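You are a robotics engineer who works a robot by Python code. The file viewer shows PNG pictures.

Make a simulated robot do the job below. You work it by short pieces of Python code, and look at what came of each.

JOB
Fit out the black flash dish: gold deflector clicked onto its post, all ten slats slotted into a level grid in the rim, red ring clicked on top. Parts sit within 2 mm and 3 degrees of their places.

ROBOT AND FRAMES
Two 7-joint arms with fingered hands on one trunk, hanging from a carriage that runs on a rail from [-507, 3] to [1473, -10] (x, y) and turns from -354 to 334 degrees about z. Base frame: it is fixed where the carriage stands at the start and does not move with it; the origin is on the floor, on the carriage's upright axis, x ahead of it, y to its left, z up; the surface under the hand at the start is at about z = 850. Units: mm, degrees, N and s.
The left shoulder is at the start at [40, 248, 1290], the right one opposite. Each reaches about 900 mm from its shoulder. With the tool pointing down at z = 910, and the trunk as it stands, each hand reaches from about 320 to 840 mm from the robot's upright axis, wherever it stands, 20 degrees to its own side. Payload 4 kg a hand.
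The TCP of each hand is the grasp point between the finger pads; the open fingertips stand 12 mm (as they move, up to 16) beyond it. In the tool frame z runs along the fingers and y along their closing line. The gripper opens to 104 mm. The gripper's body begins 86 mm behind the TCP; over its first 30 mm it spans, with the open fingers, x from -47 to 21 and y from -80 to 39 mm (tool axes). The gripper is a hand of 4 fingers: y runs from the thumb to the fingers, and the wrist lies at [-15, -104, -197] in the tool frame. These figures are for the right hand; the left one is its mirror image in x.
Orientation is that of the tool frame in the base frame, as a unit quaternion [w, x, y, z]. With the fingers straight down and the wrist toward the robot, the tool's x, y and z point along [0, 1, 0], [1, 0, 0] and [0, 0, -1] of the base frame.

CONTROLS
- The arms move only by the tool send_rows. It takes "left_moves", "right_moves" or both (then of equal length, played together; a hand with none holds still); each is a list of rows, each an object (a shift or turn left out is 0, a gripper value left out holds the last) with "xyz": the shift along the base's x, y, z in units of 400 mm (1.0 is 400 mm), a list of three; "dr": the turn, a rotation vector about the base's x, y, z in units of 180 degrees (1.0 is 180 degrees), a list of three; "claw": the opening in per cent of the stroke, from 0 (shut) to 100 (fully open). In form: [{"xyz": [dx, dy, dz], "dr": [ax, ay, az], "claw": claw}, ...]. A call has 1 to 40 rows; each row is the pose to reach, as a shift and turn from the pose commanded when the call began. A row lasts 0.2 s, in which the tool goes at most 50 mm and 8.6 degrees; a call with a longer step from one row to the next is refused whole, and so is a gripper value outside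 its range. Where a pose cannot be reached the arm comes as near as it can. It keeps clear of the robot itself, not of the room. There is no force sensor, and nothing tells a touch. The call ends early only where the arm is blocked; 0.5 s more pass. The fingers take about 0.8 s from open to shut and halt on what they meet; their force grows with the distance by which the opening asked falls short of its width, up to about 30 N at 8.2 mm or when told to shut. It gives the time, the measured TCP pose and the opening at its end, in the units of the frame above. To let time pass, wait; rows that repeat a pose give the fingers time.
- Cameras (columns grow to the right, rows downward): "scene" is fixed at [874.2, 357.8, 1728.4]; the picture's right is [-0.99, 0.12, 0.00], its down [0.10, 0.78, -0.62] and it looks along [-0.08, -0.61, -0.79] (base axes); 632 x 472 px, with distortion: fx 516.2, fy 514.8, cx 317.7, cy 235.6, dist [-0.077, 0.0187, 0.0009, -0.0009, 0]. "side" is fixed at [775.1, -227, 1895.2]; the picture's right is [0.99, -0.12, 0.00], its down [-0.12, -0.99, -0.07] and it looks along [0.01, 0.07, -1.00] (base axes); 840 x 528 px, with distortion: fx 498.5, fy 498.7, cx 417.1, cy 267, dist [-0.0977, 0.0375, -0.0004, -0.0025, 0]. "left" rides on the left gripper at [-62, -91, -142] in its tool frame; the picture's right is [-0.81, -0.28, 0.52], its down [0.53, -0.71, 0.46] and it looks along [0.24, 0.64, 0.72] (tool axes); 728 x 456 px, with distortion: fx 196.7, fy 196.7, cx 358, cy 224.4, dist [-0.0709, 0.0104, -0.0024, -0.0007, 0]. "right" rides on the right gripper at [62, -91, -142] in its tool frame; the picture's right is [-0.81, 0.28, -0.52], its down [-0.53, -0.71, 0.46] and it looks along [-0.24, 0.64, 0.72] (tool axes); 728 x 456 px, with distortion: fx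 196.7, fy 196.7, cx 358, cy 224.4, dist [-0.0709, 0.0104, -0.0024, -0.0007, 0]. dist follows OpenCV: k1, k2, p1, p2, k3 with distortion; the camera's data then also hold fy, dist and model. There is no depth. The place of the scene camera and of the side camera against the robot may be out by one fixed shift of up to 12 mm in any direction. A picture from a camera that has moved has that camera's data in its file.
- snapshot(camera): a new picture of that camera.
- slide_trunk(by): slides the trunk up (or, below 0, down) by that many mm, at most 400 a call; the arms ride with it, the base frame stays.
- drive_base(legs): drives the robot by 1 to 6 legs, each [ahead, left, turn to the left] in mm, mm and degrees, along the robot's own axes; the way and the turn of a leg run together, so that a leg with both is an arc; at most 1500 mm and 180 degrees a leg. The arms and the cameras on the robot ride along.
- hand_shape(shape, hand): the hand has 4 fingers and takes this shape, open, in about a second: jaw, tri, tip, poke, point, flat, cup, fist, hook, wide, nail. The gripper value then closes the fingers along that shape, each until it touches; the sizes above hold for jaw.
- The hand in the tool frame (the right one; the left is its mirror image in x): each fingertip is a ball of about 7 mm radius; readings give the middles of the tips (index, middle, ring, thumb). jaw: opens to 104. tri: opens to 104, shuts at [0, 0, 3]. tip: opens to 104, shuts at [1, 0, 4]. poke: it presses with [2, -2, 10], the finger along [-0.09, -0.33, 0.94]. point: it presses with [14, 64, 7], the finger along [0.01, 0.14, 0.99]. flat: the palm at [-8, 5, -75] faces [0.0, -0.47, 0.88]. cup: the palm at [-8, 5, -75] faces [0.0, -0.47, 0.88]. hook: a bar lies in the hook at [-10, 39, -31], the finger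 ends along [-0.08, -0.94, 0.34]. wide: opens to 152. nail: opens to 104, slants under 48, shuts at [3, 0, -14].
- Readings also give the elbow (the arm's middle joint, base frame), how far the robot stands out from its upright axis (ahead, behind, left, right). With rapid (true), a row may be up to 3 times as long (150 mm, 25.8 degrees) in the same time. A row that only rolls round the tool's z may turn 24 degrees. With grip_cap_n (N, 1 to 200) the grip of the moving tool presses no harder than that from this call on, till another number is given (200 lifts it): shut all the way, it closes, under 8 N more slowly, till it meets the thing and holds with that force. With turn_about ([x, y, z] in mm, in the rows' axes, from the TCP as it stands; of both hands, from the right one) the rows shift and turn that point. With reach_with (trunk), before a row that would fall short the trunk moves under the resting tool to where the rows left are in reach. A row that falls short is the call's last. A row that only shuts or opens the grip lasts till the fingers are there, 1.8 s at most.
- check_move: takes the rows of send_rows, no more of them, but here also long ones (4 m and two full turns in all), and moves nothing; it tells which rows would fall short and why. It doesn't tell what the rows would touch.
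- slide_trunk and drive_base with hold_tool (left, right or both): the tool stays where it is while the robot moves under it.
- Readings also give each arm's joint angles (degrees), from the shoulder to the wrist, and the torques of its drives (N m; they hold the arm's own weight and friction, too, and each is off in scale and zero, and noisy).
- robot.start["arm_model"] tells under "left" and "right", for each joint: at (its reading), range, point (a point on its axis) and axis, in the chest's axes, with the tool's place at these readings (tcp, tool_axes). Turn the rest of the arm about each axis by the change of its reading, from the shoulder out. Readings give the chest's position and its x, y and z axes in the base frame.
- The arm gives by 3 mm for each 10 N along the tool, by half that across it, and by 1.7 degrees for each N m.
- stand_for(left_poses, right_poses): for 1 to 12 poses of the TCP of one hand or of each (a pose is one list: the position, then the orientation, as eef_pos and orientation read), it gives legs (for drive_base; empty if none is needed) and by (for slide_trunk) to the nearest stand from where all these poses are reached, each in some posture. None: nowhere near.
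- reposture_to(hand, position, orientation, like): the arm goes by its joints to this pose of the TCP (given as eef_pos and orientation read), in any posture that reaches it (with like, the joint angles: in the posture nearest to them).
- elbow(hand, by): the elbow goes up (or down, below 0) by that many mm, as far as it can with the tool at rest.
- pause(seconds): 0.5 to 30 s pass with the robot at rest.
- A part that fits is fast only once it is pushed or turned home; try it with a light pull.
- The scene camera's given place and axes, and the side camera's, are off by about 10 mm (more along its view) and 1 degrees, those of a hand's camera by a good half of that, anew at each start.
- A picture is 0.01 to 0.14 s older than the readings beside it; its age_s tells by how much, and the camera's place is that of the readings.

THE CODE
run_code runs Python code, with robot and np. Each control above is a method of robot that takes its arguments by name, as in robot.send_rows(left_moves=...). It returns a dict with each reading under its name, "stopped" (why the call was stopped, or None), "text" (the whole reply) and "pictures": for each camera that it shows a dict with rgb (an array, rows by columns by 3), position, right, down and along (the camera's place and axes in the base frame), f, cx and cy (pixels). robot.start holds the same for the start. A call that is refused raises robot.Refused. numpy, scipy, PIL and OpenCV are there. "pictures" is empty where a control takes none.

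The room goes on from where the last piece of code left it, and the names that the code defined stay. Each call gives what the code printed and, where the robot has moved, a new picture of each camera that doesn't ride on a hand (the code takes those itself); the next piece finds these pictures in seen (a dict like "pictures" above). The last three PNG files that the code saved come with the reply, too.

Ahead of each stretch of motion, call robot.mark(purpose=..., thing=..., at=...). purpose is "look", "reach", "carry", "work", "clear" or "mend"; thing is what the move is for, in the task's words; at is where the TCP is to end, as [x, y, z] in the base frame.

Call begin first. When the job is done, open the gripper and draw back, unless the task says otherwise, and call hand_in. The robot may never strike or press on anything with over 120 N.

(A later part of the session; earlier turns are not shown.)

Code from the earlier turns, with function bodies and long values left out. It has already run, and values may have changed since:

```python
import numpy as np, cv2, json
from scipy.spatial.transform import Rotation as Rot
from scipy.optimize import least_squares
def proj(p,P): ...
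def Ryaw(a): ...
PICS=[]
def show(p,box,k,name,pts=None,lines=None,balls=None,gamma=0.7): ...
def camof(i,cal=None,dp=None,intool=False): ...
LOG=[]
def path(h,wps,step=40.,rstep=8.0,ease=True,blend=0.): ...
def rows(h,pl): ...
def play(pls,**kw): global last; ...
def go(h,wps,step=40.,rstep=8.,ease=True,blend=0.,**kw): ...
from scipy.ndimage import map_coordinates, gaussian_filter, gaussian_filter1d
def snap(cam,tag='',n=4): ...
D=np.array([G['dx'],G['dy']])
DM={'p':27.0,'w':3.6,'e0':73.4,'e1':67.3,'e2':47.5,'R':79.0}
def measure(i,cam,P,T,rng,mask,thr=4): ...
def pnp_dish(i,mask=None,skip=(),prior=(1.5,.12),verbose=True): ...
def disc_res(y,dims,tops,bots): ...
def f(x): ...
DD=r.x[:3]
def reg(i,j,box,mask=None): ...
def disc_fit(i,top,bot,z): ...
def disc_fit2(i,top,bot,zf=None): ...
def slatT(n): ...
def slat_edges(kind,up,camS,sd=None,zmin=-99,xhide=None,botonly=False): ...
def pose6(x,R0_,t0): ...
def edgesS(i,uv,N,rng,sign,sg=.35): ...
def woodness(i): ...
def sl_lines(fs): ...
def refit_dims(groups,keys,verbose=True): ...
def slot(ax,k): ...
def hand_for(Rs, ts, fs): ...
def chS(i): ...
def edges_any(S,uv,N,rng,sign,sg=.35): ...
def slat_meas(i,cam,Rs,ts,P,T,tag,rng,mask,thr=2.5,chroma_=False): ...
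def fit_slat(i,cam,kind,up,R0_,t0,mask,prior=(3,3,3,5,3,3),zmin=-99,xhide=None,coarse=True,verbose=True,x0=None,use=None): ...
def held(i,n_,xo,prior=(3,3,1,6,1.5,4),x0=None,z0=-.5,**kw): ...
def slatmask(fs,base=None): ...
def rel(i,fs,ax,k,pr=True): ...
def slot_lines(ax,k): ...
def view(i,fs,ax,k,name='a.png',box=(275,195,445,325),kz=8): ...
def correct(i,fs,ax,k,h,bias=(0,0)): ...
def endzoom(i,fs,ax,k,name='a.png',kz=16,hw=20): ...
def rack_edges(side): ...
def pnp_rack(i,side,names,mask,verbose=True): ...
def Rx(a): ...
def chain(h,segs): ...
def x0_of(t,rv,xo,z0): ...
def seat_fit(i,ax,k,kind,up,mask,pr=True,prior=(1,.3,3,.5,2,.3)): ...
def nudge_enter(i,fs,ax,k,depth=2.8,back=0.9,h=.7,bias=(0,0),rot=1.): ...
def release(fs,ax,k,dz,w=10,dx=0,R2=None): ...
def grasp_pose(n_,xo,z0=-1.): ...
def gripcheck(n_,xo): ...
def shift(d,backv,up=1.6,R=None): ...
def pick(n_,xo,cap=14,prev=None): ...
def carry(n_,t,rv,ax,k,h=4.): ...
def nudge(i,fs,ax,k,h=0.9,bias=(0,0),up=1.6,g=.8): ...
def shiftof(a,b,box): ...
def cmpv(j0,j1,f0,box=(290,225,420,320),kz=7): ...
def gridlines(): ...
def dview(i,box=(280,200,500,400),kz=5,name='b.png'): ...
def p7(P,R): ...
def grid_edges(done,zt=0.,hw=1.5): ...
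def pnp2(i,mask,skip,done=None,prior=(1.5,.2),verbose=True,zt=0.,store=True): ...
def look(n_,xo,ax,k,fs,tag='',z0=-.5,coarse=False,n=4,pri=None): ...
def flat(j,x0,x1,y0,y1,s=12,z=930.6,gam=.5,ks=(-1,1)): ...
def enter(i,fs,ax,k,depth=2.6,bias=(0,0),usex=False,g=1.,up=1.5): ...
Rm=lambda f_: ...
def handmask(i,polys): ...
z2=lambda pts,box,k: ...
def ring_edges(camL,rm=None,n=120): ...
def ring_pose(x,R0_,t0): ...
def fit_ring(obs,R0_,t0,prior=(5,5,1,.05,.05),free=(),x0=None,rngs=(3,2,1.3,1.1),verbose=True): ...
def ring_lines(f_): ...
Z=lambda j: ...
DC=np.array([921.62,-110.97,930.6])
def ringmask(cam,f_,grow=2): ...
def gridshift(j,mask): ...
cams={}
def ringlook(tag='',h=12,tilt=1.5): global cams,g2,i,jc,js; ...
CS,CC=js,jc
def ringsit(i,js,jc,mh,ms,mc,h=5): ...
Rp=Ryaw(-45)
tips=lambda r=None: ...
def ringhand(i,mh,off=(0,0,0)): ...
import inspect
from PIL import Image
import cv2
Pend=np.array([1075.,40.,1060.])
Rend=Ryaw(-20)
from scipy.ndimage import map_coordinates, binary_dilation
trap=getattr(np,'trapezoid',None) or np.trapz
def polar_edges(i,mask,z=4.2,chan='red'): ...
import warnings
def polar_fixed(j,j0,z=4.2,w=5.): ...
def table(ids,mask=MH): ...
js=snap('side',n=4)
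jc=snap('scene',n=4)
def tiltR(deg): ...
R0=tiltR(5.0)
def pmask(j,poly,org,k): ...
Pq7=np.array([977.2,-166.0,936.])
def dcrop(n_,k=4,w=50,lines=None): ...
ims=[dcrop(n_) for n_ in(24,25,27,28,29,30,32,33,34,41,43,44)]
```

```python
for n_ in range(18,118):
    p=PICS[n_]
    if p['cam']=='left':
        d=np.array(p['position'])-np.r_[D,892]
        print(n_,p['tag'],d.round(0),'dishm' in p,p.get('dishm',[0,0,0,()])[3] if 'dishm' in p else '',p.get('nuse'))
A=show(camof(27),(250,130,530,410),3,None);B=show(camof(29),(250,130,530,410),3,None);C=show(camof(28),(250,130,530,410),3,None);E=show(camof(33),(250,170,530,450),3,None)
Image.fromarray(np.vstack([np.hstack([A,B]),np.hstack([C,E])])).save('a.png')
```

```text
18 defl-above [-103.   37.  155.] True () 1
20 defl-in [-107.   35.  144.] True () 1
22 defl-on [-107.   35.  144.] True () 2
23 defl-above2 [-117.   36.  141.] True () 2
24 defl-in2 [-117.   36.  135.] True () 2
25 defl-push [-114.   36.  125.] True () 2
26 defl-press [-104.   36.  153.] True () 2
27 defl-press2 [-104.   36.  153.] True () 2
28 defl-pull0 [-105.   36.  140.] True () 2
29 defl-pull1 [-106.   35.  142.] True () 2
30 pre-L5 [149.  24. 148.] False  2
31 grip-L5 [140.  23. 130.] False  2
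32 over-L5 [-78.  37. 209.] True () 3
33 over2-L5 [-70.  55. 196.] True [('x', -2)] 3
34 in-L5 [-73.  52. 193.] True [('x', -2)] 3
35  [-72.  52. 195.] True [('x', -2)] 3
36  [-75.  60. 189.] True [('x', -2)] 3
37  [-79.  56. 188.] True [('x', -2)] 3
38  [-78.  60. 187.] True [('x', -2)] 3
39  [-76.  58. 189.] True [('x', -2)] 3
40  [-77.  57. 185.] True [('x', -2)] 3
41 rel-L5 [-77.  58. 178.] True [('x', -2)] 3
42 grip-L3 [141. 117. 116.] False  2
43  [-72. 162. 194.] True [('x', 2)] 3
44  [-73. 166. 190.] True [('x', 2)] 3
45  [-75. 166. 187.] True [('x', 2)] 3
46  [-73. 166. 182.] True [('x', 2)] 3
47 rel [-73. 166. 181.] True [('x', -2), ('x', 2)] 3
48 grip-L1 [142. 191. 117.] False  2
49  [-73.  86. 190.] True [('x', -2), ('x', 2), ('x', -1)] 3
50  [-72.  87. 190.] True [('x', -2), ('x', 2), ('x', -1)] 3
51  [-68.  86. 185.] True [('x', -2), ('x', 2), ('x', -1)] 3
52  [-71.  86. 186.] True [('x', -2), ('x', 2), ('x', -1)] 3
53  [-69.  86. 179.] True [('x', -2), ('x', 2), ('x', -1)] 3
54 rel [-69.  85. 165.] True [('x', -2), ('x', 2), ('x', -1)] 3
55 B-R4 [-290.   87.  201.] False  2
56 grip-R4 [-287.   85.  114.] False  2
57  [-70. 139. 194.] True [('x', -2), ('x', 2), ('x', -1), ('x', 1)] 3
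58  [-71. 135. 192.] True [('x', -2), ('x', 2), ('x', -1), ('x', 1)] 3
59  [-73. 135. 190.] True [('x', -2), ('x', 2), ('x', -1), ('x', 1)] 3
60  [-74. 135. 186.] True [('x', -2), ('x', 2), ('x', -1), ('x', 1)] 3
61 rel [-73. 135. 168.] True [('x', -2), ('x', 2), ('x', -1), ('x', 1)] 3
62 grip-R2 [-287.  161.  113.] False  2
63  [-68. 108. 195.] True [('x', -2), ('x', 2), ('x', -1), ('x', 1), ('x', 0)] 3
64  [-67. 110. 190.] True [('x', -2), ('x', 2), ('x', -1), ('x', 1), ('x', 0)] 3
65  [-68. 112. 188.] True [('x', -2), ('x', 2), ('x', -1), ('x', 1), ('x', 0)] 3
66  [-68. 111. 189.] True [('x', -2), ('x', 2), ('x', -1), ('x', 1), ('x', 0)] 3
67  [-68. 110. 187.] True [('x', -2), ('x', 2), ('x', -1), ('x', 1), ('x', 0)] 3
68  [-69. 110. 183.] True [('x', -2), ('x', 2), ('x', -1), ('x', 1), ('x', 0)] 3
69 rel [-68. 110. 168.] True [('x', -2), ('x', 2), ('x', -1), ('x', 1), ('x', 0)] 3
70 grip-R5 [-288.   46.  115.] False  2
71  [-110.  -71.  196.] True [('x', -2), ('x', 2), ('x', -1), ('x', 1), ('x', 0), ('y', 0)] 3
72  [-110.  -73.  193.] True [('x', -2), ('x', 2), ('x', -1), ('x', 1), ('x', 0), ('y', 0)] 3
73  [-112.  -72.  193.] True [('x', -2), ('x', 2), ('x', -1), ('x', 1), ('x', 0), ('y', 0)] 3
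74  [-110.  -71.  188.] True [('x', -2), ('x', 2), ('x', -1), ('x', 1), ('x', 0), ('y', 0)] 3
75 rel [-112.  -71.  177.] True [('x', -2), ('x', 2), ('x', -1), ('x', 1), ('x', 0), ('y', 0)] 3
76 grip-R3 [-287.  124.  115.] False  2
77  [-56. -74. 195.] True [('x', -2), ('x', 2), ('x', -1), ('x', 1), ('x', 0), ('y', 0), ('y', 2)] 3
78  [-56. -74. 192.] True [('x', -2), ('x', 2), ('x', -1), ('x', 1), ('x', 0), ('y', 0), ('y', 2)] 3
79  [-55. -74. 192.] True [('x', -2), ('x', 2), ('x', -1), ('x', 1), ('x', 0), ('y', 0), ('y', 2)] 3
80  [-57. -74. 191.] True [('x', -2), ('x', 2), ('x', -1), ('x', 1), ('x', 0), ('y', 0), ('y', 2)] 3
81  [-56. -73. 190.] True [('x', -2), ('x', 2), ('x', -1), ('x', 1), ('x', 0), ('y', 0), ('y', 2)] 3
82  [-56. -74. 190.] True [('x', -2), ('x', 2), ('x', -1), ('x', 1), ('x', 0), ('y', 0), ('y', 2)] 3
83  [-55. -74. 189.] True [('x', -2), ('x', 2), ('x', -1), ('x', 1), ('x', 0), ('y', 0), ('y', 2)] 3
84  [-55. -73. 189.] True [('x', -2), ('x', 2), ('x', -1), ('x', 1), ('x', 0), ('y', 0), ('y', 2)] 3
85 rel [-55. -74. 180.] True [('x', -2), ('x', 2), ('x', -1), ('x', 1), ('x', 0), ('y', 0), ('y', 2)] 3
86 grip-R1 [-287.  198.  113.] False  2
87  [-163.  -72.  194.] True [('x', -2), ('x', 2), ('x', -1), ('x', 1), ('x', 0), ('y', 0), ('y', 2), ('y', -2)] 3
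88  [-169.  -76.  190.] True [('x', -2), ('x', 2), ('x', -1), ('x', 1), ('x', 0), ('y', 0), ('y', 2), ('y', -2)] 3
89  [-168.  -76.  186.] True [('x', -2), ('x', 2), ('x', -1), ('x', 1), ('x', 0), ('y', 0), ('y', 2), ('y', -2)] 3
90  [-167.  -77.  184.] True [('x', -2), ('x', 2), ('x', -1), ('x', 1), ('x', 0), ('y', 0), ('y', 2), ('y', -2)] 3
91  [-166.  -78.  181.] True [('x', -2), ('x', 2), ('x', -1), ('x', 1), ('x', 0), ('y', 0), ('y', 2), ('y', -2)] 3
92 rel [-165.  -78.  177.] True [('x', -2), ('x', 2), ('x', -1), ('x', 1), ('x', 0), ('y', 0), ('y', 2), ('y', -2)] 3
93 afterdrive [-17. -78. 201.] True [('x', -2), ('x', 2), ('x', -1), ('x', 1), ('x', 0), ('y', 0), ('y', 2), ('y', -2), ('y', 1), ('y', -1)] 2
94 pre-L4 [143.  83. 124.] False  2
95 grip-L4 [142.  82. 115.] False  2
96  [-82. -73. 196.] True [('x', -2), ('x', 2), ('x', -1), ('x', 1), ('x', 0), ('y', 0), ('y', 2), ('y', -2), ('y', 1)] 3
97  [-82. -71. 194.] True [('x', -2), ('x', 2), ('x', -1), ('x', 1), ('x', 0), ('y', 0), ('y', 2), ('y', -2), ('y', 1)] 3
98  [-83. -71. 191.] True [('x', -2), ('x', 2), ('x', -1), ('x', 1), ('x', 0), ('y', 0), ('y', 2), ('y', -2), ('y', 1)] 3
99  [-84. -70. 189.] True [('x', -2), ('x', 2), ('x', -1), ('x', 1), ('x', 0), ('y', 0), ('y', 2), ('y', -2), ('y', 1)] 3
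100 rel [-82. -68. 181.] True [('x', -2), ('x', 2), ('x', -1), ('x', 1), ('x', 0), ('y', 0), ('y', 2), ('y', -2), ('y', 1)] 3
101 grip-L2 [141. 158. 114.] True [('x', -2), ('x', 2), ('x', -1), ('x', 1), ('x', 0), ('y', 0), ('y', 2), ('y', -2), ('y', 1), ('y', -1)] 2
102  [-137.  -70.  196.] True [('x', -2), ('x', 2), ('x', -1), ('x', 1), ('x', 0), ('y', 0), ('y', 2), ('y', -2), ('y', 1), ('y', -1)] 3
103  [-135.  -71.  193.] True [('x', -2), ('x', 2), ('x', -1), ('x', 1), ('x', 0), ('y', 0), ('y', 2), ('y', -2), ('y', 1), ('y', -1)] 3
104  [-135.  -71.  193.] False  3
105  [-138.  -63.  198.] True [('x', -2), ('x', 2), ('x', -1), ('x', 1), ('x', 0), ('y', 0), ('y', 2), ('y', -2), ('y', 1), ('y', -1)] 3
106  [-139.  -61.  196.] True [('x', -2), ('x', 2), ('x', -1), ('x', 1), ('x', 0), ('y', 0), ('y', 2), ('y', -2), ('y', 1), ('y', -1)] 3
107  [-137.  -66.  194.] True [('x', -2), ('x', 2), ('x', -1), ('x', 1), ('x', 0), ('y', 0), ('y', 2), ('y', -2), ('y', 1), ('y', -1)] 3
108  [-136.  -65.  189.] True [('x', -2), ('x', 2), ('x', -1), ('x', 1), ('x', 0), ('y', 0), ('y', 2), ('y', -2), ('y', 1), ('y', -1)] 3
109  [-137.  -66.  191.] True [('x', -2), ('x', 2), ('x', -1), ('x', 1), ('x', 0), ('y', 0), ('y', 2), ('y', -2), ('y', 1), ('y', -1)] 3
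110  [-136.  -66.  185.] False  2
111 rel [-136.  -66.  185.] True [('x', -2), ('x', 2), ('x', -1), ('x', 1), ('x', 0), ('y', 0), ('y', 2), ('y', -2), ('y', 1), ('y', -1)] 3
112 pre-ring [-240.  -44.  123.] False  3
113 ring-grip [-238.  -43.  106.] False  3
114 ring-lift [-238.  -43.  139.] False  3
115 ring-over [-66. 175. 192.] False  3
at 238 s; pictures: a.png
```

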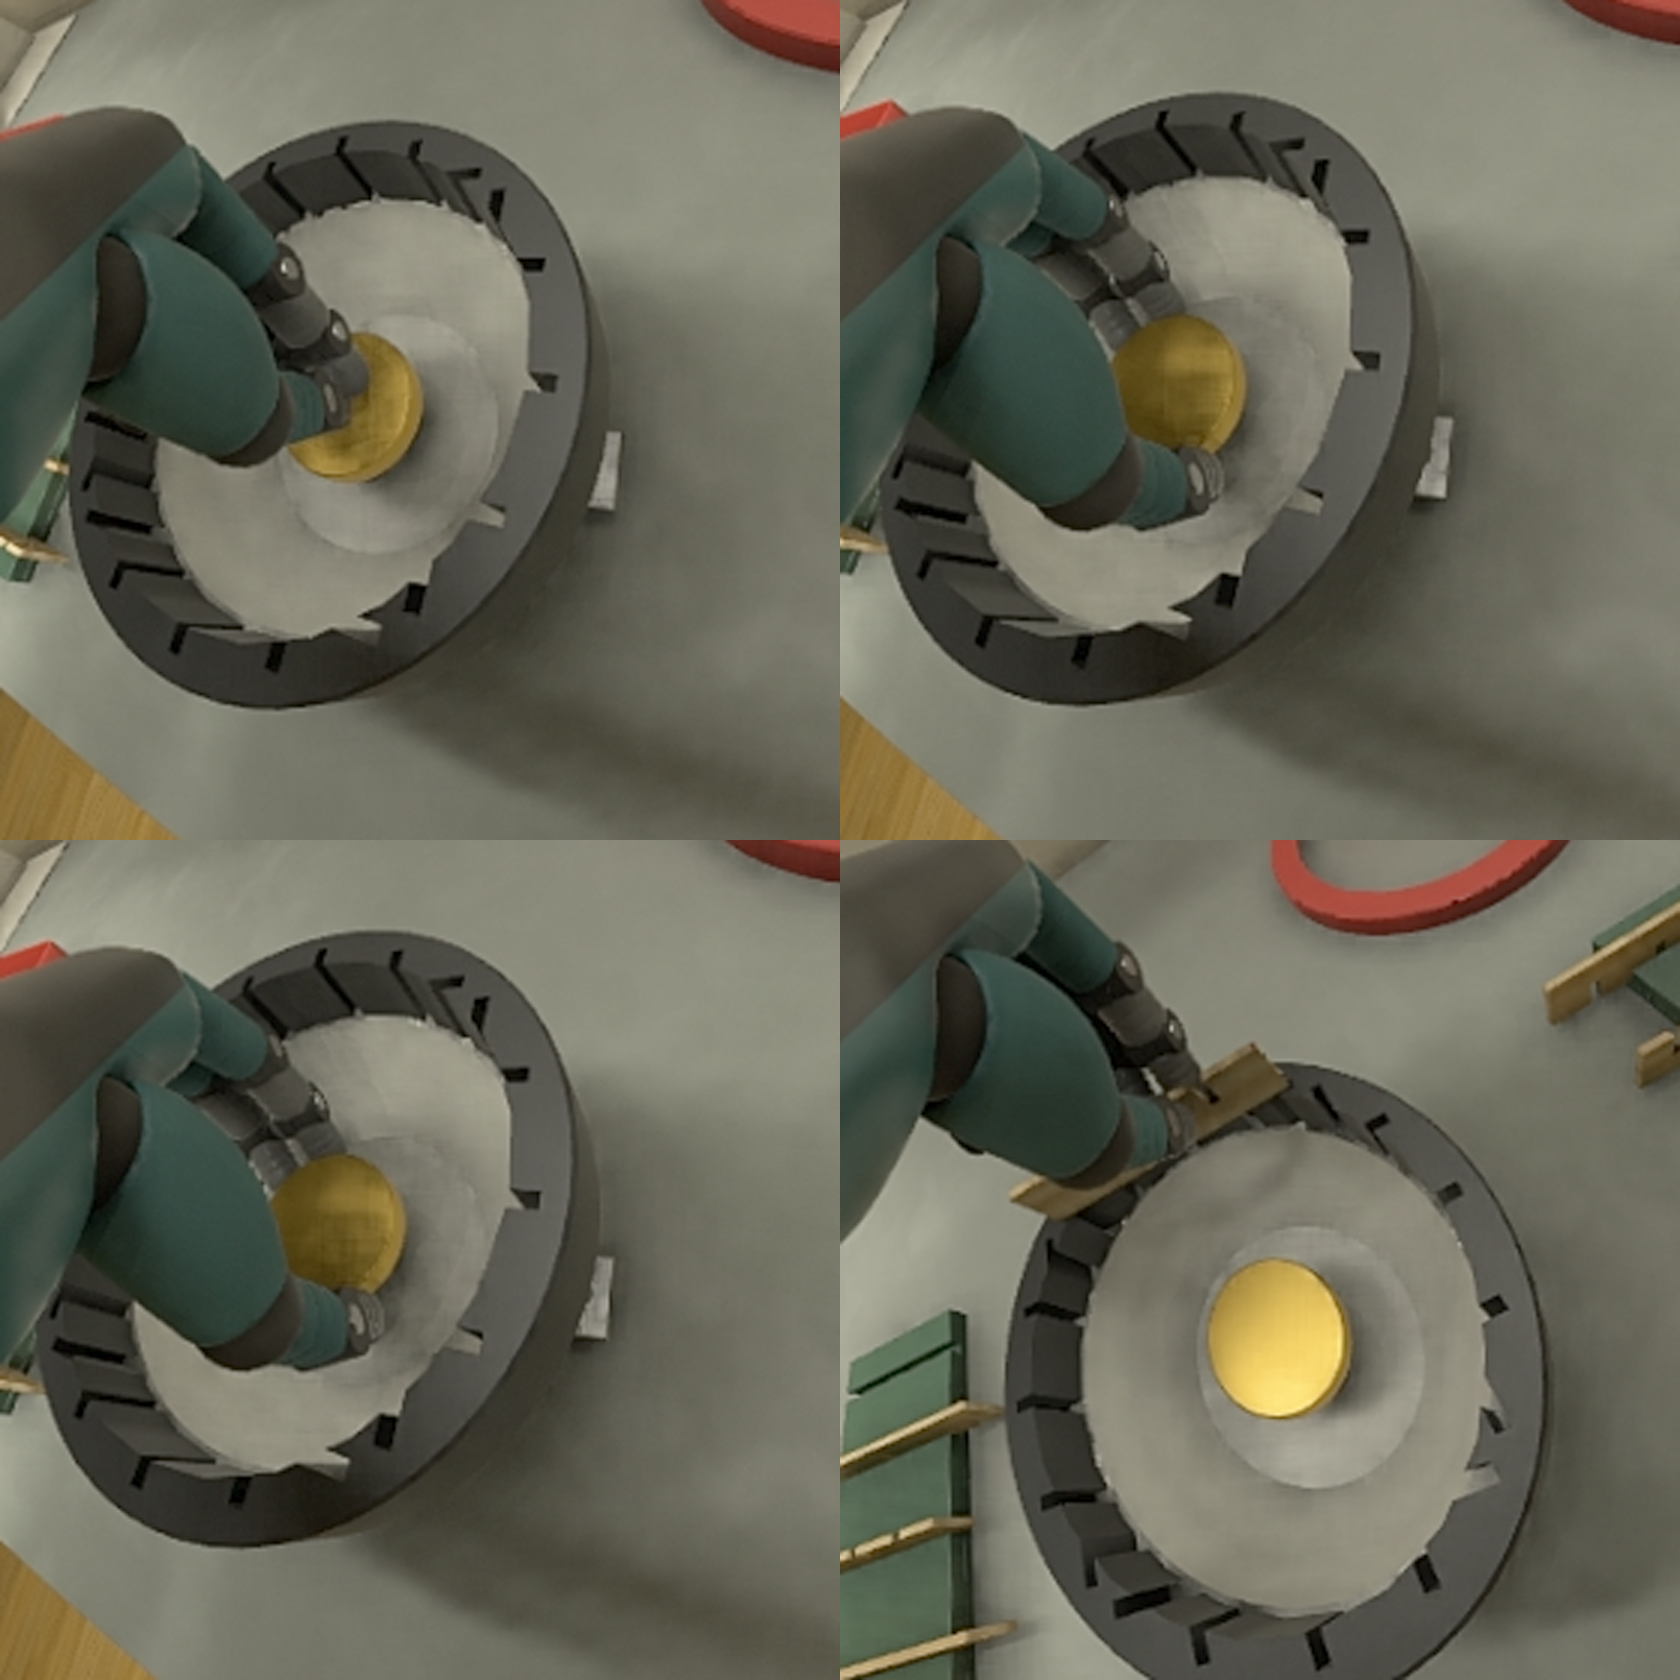

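```python
TH=np.radians(np.arange(0,360,5.))
def circ3(c,r,th=TH,R=np.eye(3)):
    P=np.c_[r*np.cos(th),r*np.sin(th),0*th]@R.T+c;T=np.c_[-np.sin(th),np.cos(th),0*th]@R.T;return P,T
def normals(cam,P,T,cen):
    uv=proj(cam,P);d=proj(cam,P+T*.3)-uv;d/=np.linalg.norm(d,axis=1)[:,None];N=np.c_[-d[:,1],d[:,0]]
    c=np.array(proj(cam,np.array([cen,cen])))[0];N*=np.sign(((uv-c)*N).sum(1))[:,None];return uv,N
def prof(i,uv,N,t):
    X=uv[:,None,:]+t[None,:,None]*N[:,None,:];im=PICS[i].get('f32',PICS[i]['rgb'].astype(float))
    return np.stack([map_coordinates(im[...,k],[X[...,1],X[...,0]],order=3,mode='nearest') for k in range(3)],-1)
# floor circle first guess
def unwrap(i,c,r,w=6):
    th=np.radians(np.arange(0,360,.5));P,T=circ3(c,r,th);uv,N=normals(camof(i),P,T,c);t=np.arange(-w,w+.01,.125)
    a=prof(i,uv,N,t).transpose(1,0,2).clip(0,255).astype(np.uint8);a=cv2.resize(a,None,fx=2,fy=1);a[a.shape[0]//2,::6]=(0,255,255);cv2.putText(a,str(i),(5,20),0,.7,(255,255,255),2);return a
ims=[unwrap(n_,np.r_[D,892.3],23.8) for n_ in(24,25,26,27,28,29,32,33,34,37,40,41)]
Image.fromarray(np.vstack(ims)).save('a.png')
for n_ in (27,33):
    print(n_,camof(n_)['position']-np.r_[D,892])
ims=[dcrop(n_,5,70,lines=[circ3(np.r_[D,868],43,np.linspace(0,6.283,80))[0],circ3(np.r_[D,892.3],23.8,np.linspace(0,6.283,80))[0],circ3(np.r_[D,892.3-8.38],23.64,np.linspace(0,6.283,80))[0]]) for n_ in(27,29,32,41)]
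Image.fromarray(np.vstack([np.hstack(ims[:2]),np.hstack(ims[2:])])).save('b.png')
```

```text
27 [-103.43   38.53  153.51]
33 [-67.94  57.55 197.3 ]
at 238 s; pictures: a.png, b.png
```

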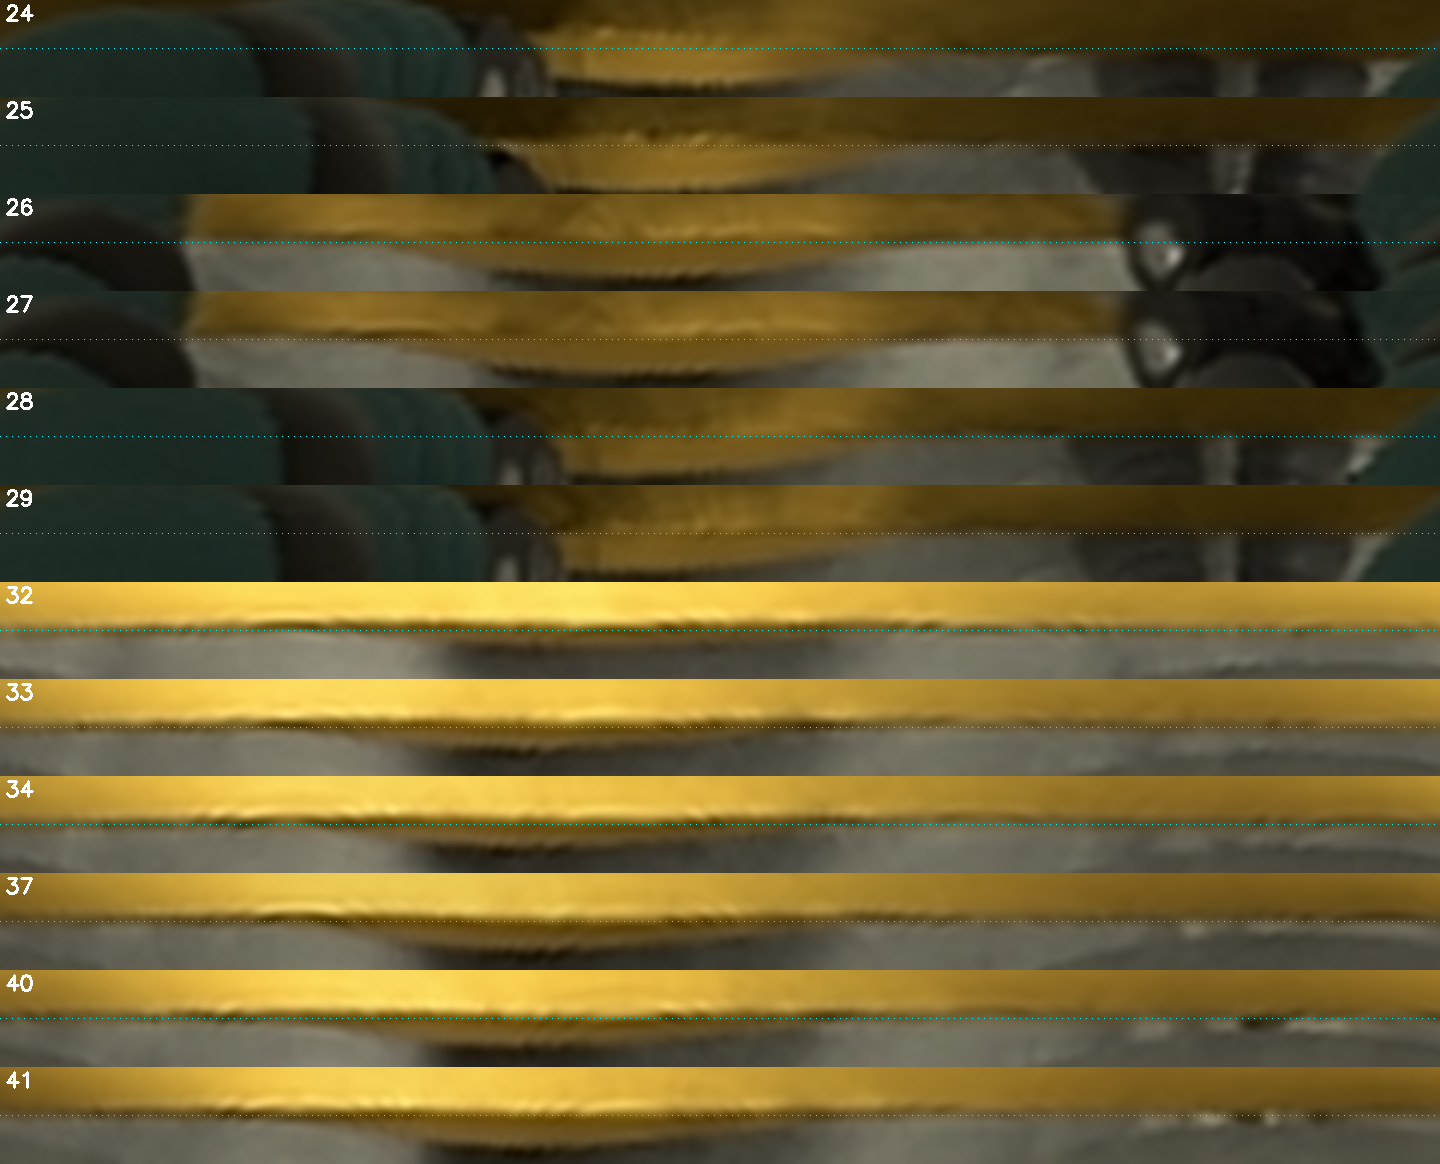

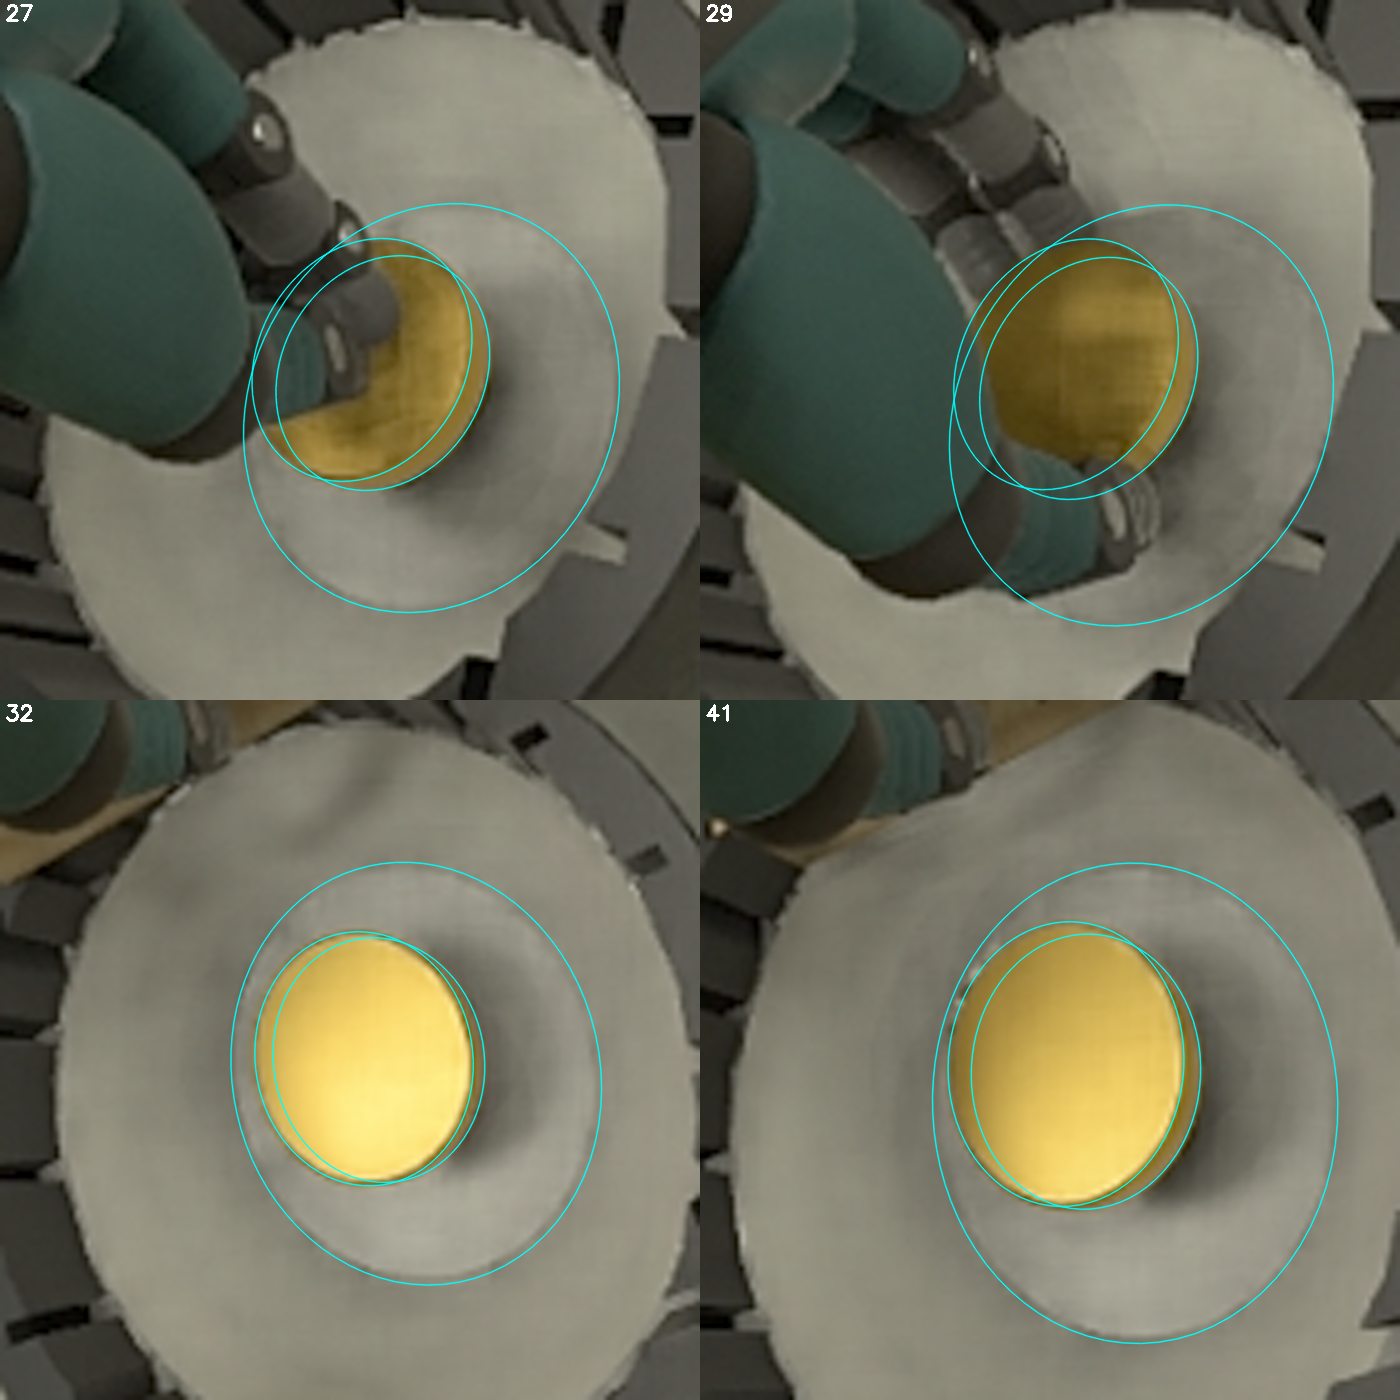

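```python
def sil(cam,y,th):
    # silhouette points of the disc, one per angle: top or bottom circle, whichever lies further out
    c=np.array(y[:3]);Pt,T=circ3(c,23.8,th);Pb,_=circ3(c-[0,0,8.38],23.7,th)
    ut,N=normals(cam,Pt,T,c);ub,_=normals(cam,Pb,T,c);b=((ub-ut)*N).sum(1)>0
    return np.where(b[:,None],ub,ut),N,b
def defl_meas(i,y,chan):
    cam=camof(i);th=np.radians(np.arange(0,360,3.));uv,N,b=sil(cam,y,th);t=np.arange(-2.5,2.51,.1);pr=prof(i,uv,N,t)
    out=prof(i,uv,N,np.array([3.,3.5])).mean(1);inn=prof(i,uv,N,np.array([-2.5,-2.])).mean(1)
    gray=(np.abs(out[:,0]-out[:,1])<.08*out[:,1]+2)&(out[:,2]>.72*out[:,1]);gold=(inn[:,2]<.42*inn[:,0])&(inn[:,0]>inn[:,1]*1.08)
    if chan=='sat': v=(pr[...,0]-pr[...,2])/(pr.sum(-1)/3+5)
    elif chan=='yel': v=pr[...,0]-pr[...,2]
    else: v=pr@np.array([.299,.587,.114])
    if chan=='lum':
        g=np.abs(np.gradient(v,axis=1));g=g*(np.abs(t)<1.3);k=g.argmax(1);e=t[k];ok=(g.max(1)>1.2)&(np.abs(e)<1.15)
    else:
        lo=v[:,:4].mean(1);hi=v[:,-4:].mean(1);u=(v-hi[:,None])/(lo-hi)[:,None];e=t[0]+trap(u,t,axis=1);ok=np.abs(e)<2
    return th,uv,N,b,e,ok&gray&gold
def floor_meas(i,z=868.,r=43.):
    cam=camof(i);th=np.radians(np.arange(0,360,3.));c=np.r_[D,z];P,T=circ3(c,r,th);uv,N=normals(cam,P,T,c);t=np.arange(-2.5,2.51,.1)
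    pr=prof(i,uv,N,t);v=gaussian_filter1d(pr@np.array([.299,.587,.114]),3,axis=0,mode='wrap');g=-np.gradient(gaussian_filter1d(v,4,axis=1),axis=1);g=g*(np.abs(t)<1.9)
    e=t[g.argmax(1)];m=pr.mean(1);ok=(g.max(1)>.15)&(np.abs(e)<1.75)&(np.abs(m[:,0]-m[:,1])<6)&(m[:,2]>.8*m[:,1])&(v.max(1)-v.min(1)<25)&(m[:,1]>60)
    return th,uv,N,e,ok
for i_ in(24,25,26,27,28,29,32,33,34,35,36,37,38,39,40,41):
    cam=camof(i_);s=''
    for ch in('yel','sat','lum'):
        y0=np.r_[D,892.3];th,uv,N,b,e,ok=defl_meas(i_,y0,ch)
        f=lambda x:np.r_[(((sil(cam,y0+[x[0],x[1],x[2]],th)[0]-uv)*N).sum(1)+x[3]-e)[ok]/.2,x[0]/.1,x[1]/.1,x[3]/.5]
        r=least_squares(f,np.zeros(4),loss='soft_l1');s+=' | %s dz %5.2f (%.2f %.2f) bias %5.2f n%3d'%(ch,r.x[2],r.x[0],r.x[1],r.x[3],ok.sum())
    th,uv,N,e,ok=floor_meas(i_)
    f=lambda x:np.r_[(((proj(cam,circ3(np.r_[D+x[:2],868+x[2]],43+x[3],th)[0])-uv)*N).sum(1)-e)[ok]/.3,x[0]/.1,x[1]/.1,x[3]/1]
    r=least_squares(f,np.zeros(4),loss='soft_l1');s+=' | floor dz %5.2f dr %5.2f n%d'%(r.x[2],r.x[3],ok.sum())
    print(i_,s)
```

```text
24  | yel dz  0.90 (-0.03 -0.44) bias -0.16 n 71 | sat dz  0.59 (0.03 0.24) bias  0.53 n 71 | lum dz  0.77 (-0.04 -0.89) bias -0.45 n 33 | floor dz  1.46 dr -1.18 n6
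25  | yel dz  0.23 (-0.01 -0.06) bias -0.20 n 74 | sat dz -0.13 (0.04 0.34) bias  0.22 n 74 | lum dz  0.26 (-0.01 -0.05) bias -0.16 n 49 | floor dz -1.29 dr -1.10 n5
26  | yel dz -0.01 (-0.01 -0.06) bias -0.30 n 78 | sat dz -0.49 (0.00 -0.00) bias -0.18 n 78 | lum dz  0.40 (-0.02 -0.04) bias -0.03 n 70 | floor dz -1.20 dr -1.23 n85
27  | yel dz  0.04 (-0.01 -0.04) bias -0.29 n 78 | sat dz -0.53 (0.02 0.04) bias -0.17 n 78 | lum dz  0.26 (-0.03 -0.10) bias -0.11 n 68 | floor dz -1.17 dr -1.23 n77
28  | yel dz  0.13 (0.03 0.09) bias -0.19 n 70 | sat dz -0.02 (0.04 0.30) bias  0.09 n 70 | lum dz  0.15 (0.01 0.04) bias -0.18 n 44 | floor dz -1.48 dr -1.41 n20
29  | yel dz  0.13 (0.03 0.09) bias -0.21 n 70 | sat dz -0.01 (0.03 0.29) bias  0.07 n 70 | lum dz  0.39 (0.03 0.14) bias -0.13 n 43 | floor dz -1.67 dr -1.46 n28
32  | yel dz  1.12 (0.00 -0.01) bias -0.60 n120 | sat dz  1.10 (0.02 0.10) bias -0.16 n120 | lum dz -0.21 (0.01 -0.02) bias -0.60 n103 | floor dz  0.34 dr -1.55 n67
33  | yel dz  0.66 (0.04 0.04) bias -0.54 n119 | sat dz  0.82 (0.07 0.14) bias -0.22 n119 | lum dz -0.56 (0.09 0.07) bias -0.59 n 99 | floor dz -0.35 dr -1.35 n96
34  | yel dz  0.58 (0.03 0.03) bias -0.52 n120 | sat dz  0.78 (0.04 0.15) bias -0.20 n120 | lum dz -0.65 (0.02 -0.00) bias -0.56 n 94 | floor dz -0.34 dr -1.41 n86
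35  | yel dz  0.32 (0.00 0.01) bias -0.48 n118 | sat dz  0.27 (0.01 0.03) bias -0.10 n118 | lum dz -1.26 (0.01 -0.01) bias -0.43 n 85 | floor dz -1.09 dr -1.20 n71
36  | yel dz  0.13 (0.01 0.02) bias -0.43 n118 | sat dz  0.18 (0.03 0.10) bias -0.16 n118 | lum dz -0.38 (-0.06 -0.18) bias -0.27 n103 | floor dz -1.04 dr -1.18 n89
37  | yel dz  0.14 (0.01 0.01) bias -0.43 n118 | sat dz  0.18 (0.03 0.08) bias -0.19 n118 | lum dz -0.11 (-0.04 -0.14) bias -0.17 n101 | floor dz -1.09 dr -1.18 n89
38  | yel dz  0.14 (0.00 0.01) bias -0.42 n118 | sat dz  0.17 (0.02 0.09) bias -0.15 n118 | lum dz -0.47 (-0.00 -0.04) bias -0.36 n 94 | floor dz -1.08 dr -1.16 n79
39  | yel dz  0.20 (0.01 0.01) bias -0.45 n119 | sat dz  0.26 (0.03 0.12) bias -0.16 n119 | lum dz -0.77 (0.01 -0.03) bias -0.42 n 98 | floor dz -0.94 dr -1.20 n81
40  | yel dz  0.24 (0.01 0.00) bias -0.44 n120 | sat dz  0.24 (0.03 0.11) bias -0.12 n120 | lum dz -0.69 (-0.00 -0.04) bias -0.46 n 92 | floor dz -0.75 dr -1.23 n81
41  | yel dz  0.05 (0.02 0.00) bias -0.38 n120 | sat dz -0.05 (0.04 0.15) bias -0.08 n120 | lum dz -0.65 (0.04 0.00) bias -0.25 n 87 | floor dz -1.22 dr -1.15 n91
at 238 s; pictures: none, as the robot has not moved
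```

```python
robot.mark(purpose='clear',thing='flash dish',at=list(Pend))
go('left',[(Pq7+[15,25,75],Ryaw(-40),60),(Pend,Rend,100)],blend=.6)
js=snap('side',n=8);jc=snap('scene',n=8)
for j,j0 in((js,CS),(jc,CC)): cams[j]=dict(camof(j),position=cams[j0]['position'])
A=show(cams[js],(425,175,545,295),7,None);B=show(cams[jc],(190,250,310,370),7,None)
Image.fromarray(np.hstack([A,B])).save('a.png')
Image.fromarray(np.vstack([PICS[1]['rgb'],PICS[js]['rgb']])).save('b.png')
with warnings.catch_warnings():
  warnings.simplefilter('ignore')
  for js_,j0,nm_ in(((126,143,132,jc),CC,'scene'),):
    res={j_:polar_fixed(j_,j0) for j_ in js_}
    for nm in 'oi':
        print(nm_,nm,'  '.join('%4d'%a for a in np.arange(10,360,20)))
        for j_ in res: print(j_,'   ','  '.join('%4.1f'%np.nanmedian(res[j_][1][nm][(res[j_][0]>=a-10)&(res[j_][0]<a+10)]) for a in np.arange(10,360,20)))
```

```text
Traceback (most recent call last):
  File "code196", line 2, in <module>
    go('left',[(Pq7+[15,25,75],Ryaw(-40),60),(Pend,Rend,100)],blend=.6)
    ~~^^^^^^^^^^^^^^^^^^^^^^^^^^^^^^^^^^^^^^^^^^^^^^^^^^^^^^^^^^^^^^^^^
  File "code12", line 40, in go
    def go(h,wps,step=40.,rstep=8.,ease=True,blend=0.,**kw): return play({h:path(h,wps,step,rstep,ease,blend)},**kw)
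                                                                    ~~~~^^^^^^^^^^^^^^^^^^^^^^^^^^^^^^^^^^^^^^^^^^^^
  File "code12", line 36, in play
    r=robot.send_rows(**{h+'_moves':rows(h,v) for h,v in pls.items()},**kw);last=r
Refused: the rows must be a list of 1 to 40 entries
at 238 s; pictures: none, as the robot has not moved
```

```python
print(R0)
R0=Rot.from_euler('z',45,degrees=True).as_matrix()@Rp
print(R0, np.abs(Ryaw(-45)-Rp).max(), np.abs(Ryaw(-20)-Rend).max())
plE=path('left',[(Pq7+[15,25,75],Ryaw(-40),60),(Pend,Rend,100)],blend=.6)
for p_,R_,c_ in plE: print(p_.round(1),np.degrees(Rot.from_matrix(R_@Rp.T).as_rotvec()).round(1),c_)
print(robot.check_move(left_moves=rows('left',plE))['text'])
```

```text
[[ 1.    0.   -0.06]
 [ 0.    1.    0.06]
 [ 0.06 -0.06  1.  ]]
[[ 0.  1.  0.]
 [ 1.  0.  0.]
 [ 0.  0. -1.]] 0.0 0.0
[ 982.6 -156.9  984.9] [0.  0.  1.8] 60
[ 994.5 -135.3 1009.3] [0.  0.  5.4] 100
[1008.7 -104.9 1020.8] [0. 0. 9.] 100
[1023.4  -72.7 1029.5] [ 0.   0.  12.5] 100
[1038.2  -40.5 1038.2] [ 0.   0.  16.1] 100
[1052.9   -8.3 1046.9] [ 0.   0.  19.7] 100
[1067.6   23.9 1055.6] [ 0.   0.  23.2] 100
[1075.   40. 1060.] [ 0.  0. 25.] 100
every row is in reach
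left fingertips at the last pose, as now bent (base frame): [[1093.0, 27.0, 1055.0], [1099.0, 43.0, 1055.0], [1105.0, 59.0, 1059.0], [1053.0, 48.0, 1056.0]]
at 238 s; pictures: scene, side
```

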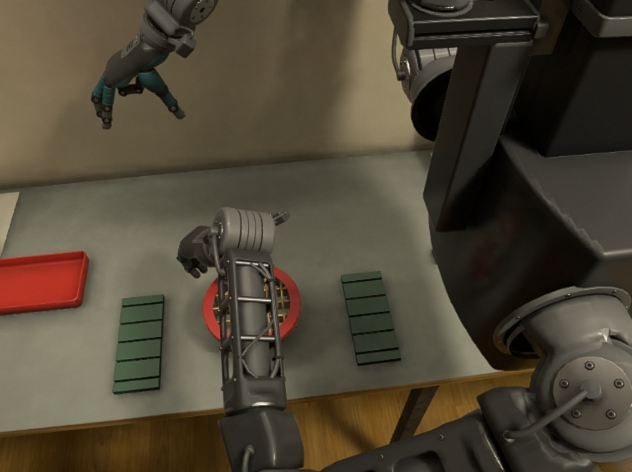

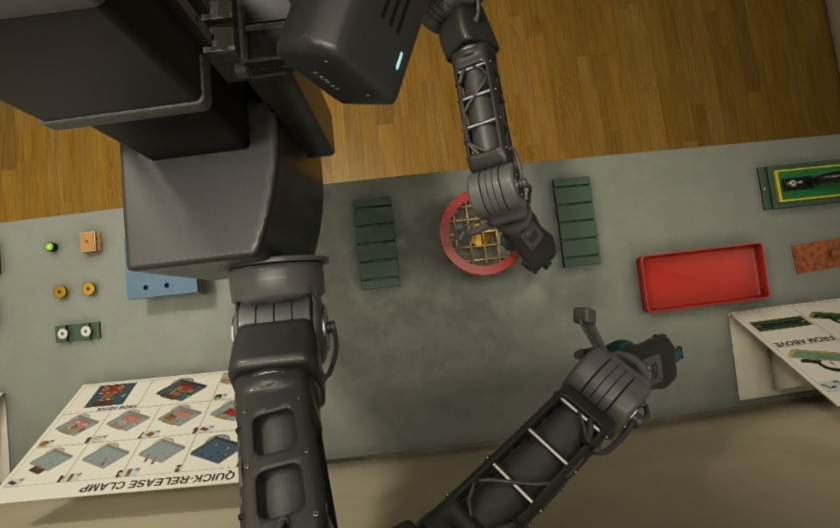

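```python
robot.mark(purpose='clear',thing='flash dish',at=list(Pend))
play({'left':plE})
js=snap('side',n=8);jc=snap('scene',n=8)
for j,j0 in((js,CS),(jc,CC)): cams[j]=dict(camof(j),position=cams[j0]['position'])
A=show(cams[js],(425,175,545,295),7,None);B=show(cams[jc],(190,250,310,370),7,None)
Image.fromarray(np.hstack([A,B])).save('a.png')
Image.fromarray(np.vstack([PICS[1]['rgb'],PICS[js]['rgb']])).save('b.png')
with warnings.catch_warnings():
  warnings.simplefilter('ignore')
  for js_,j0,nm_ in(((126,143,132,jc),CC,'scene'),):
    res={j_:polar_fixed(j_,j0) for j_ in js_}
    for nm in 'oi':
        print(nm_,nm,'  '.join('%4d'%a for a in np.arange(10,360,20)))
        for j_ in res: print(j_,'   ','  '.join('%4.1f'%np.nanmedian(res[j_][1][nm][(res[j_][0]>=a-10)&(res[j_][0]<a+10)]) for a in np.arange(10,360,20)))
```

```text
left t 240.0 stop None cmd [1075.   40. 1060.] err [-1.2  0.3 -2.4] rot [0.44 0.17 0.05] w 151.8
   tips [[-5.3, 81.6, -14.4], [10.5, 83.3, -13.0], [28.6, 82.9, -16.8], [-0.8, -84.1, -14.9]] q [61.7, 35.6, -65.9, 117.3, 42.6, -83.5, 52.0] tq [15.95, -0.3, 7.87, 2.4, -0.58, 0.49, 0.25] elb [859.3, 412.3, 1168.2]
scene o   10    30    50    70    90   110   130   150   170   190   210   230   250   270   290   310   330   350
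126      0.4   0.5   nan   nan   nan   1.7   1.3   0.9  -0.0  -0.1   0.2   0.2   0.5   0.6   0.5   0.6   0.6   0.6
143     -0.1   0.1   0.4   nan   nan   nan   1.4   1.0   0.2   0.4   0.6   0.8   nan   nan   nan   nan   0.4   0.2
132      0.1   0.4   0.8   0.8   1.4   0.3   nan   nan   nan   nan   nan   nan   nan   nan   nan   nan  -0.0   0.1
157      nan   nan   0.4   0.8   0.9   1.3   1.3   0.9   0.3   0.1   0.1   0.1   0.1   0.1   0.0  -0.0  -0.1   nan
scene i   10    30    50    70    90   110   130   150   170   190   210   230   250   270   290   310   330   350
126      0.2  -0.3   nan   nan   nan  -0.9  -0.9  -0.6  -0.7  -0.3  -0.0   0.1  -0.0  -0.1  -0.1   0.1   0.2   0.1
143     -0.2  -0.8  -1.3   nan   nan  -3.8   0.1  -0.5  -0.4   0.1   0.4   0.6   nan   nan   nan   nan   0.0  -0.1
132     -0.1  -0.3  -0.5  -0.4  -0.6  -0.9   nan   nan   nan   nan   nan   nan   nan   nan   nan   nan   0.1  -0.1
157      nan   nan  -0.6  -0.5  -0.5  -0.4  -0.5   0.0  -0.3  -0.2  -0.1  -0.2  -0.4  -0.4  -0.4  -0.4  -0.6   nan
at 240 s; pictures: scene, side, a.png, b.png
```

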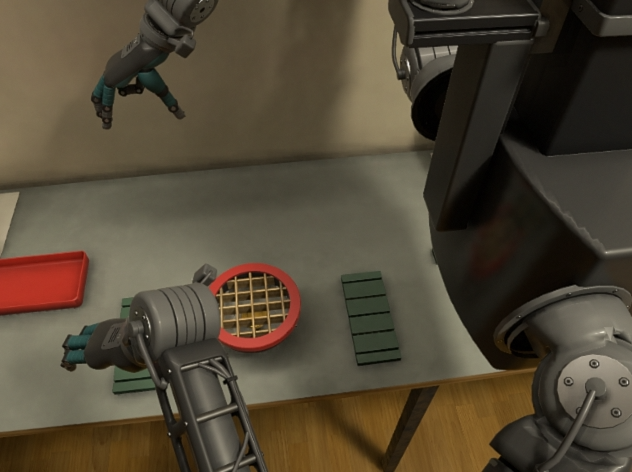

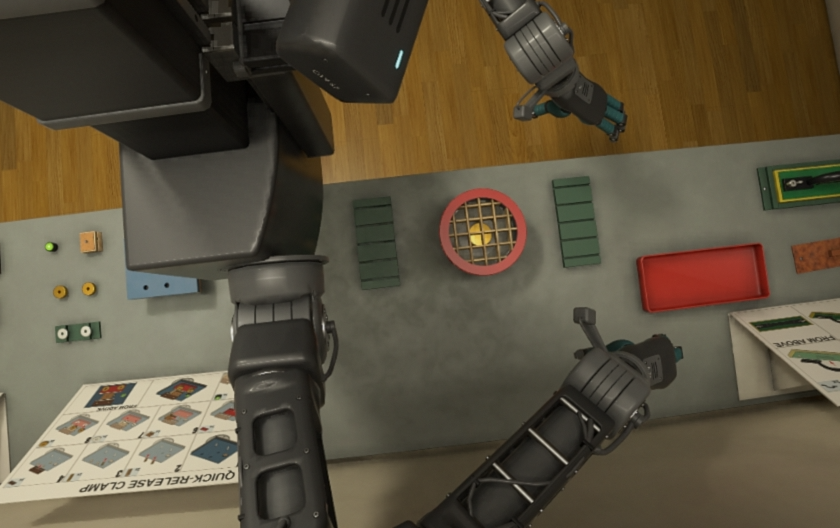

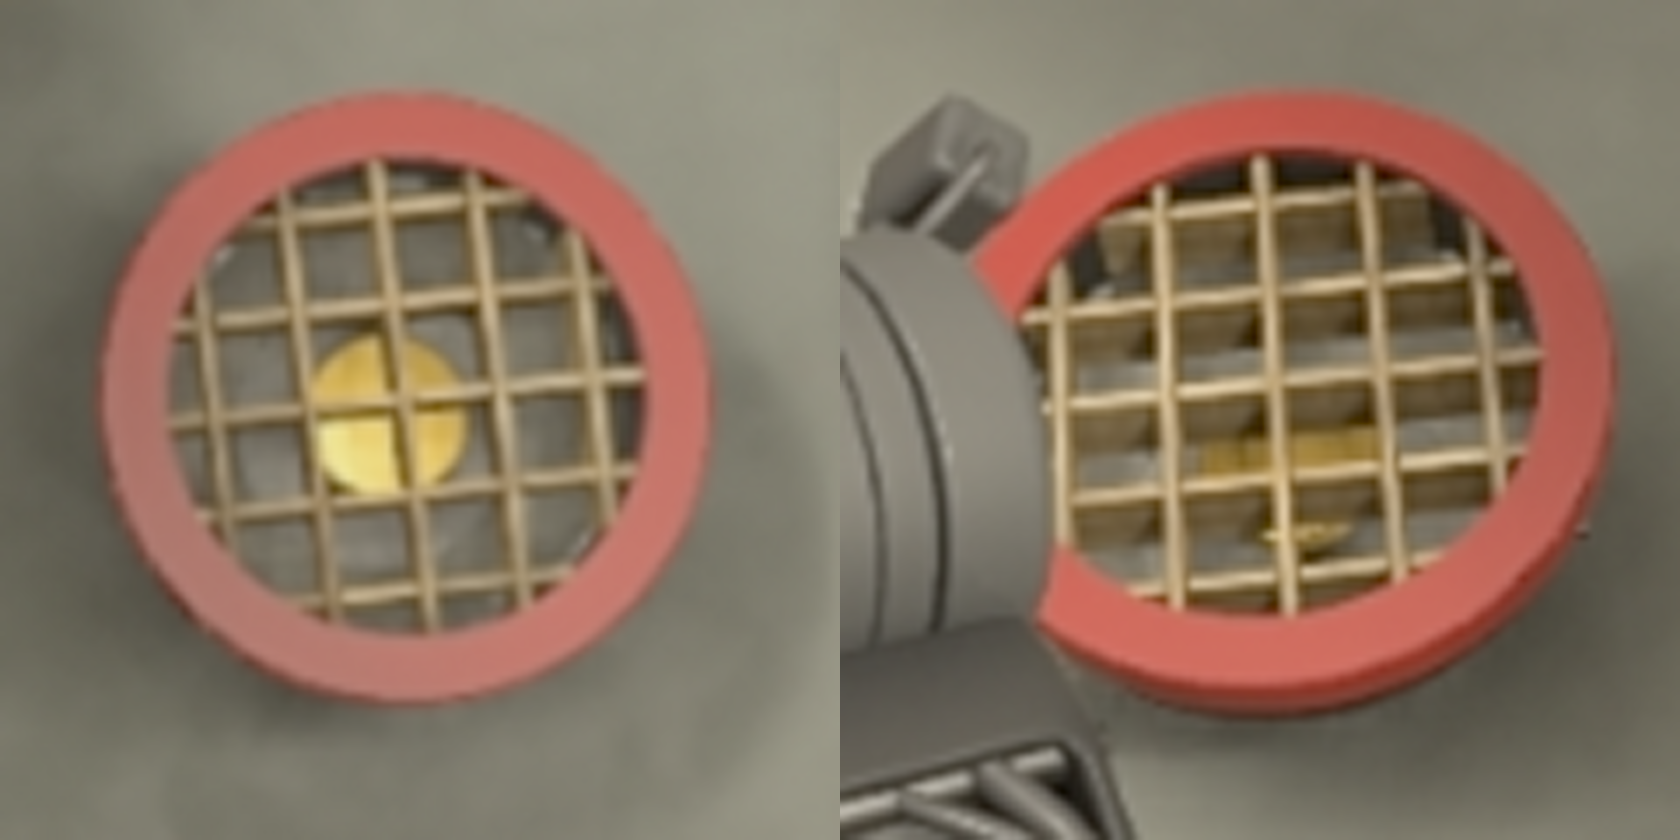

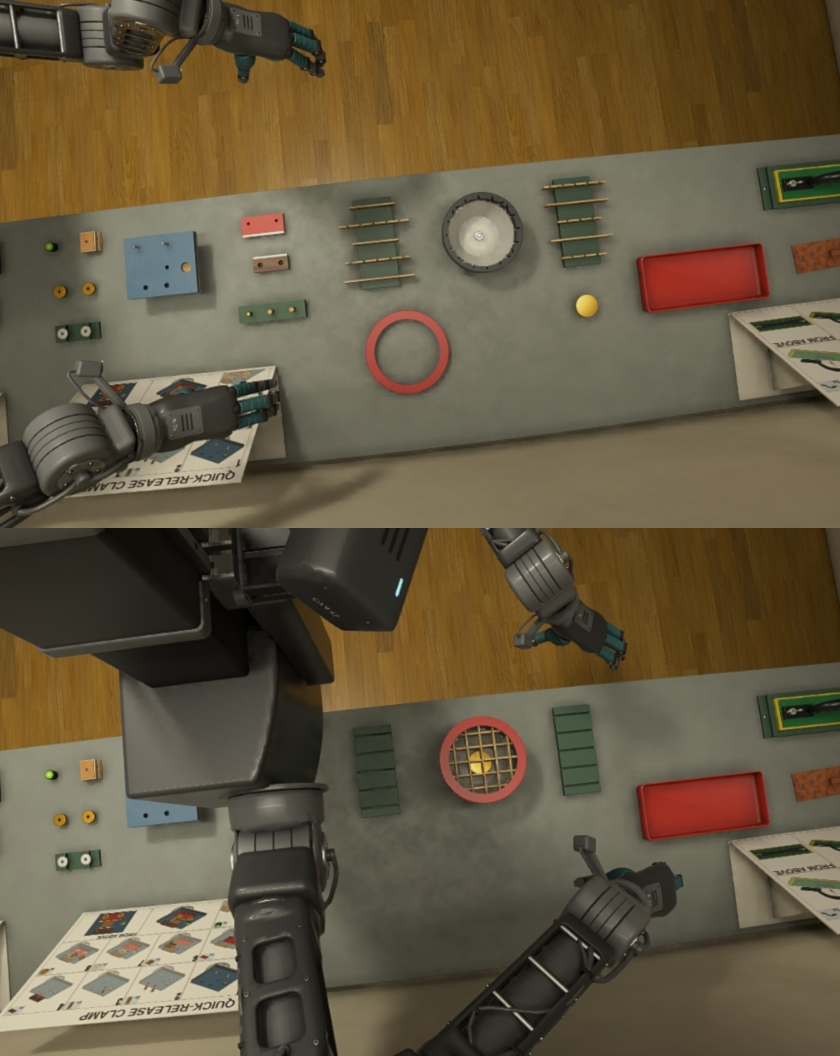

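Request:
hand_in()

```text
Handed in.
```

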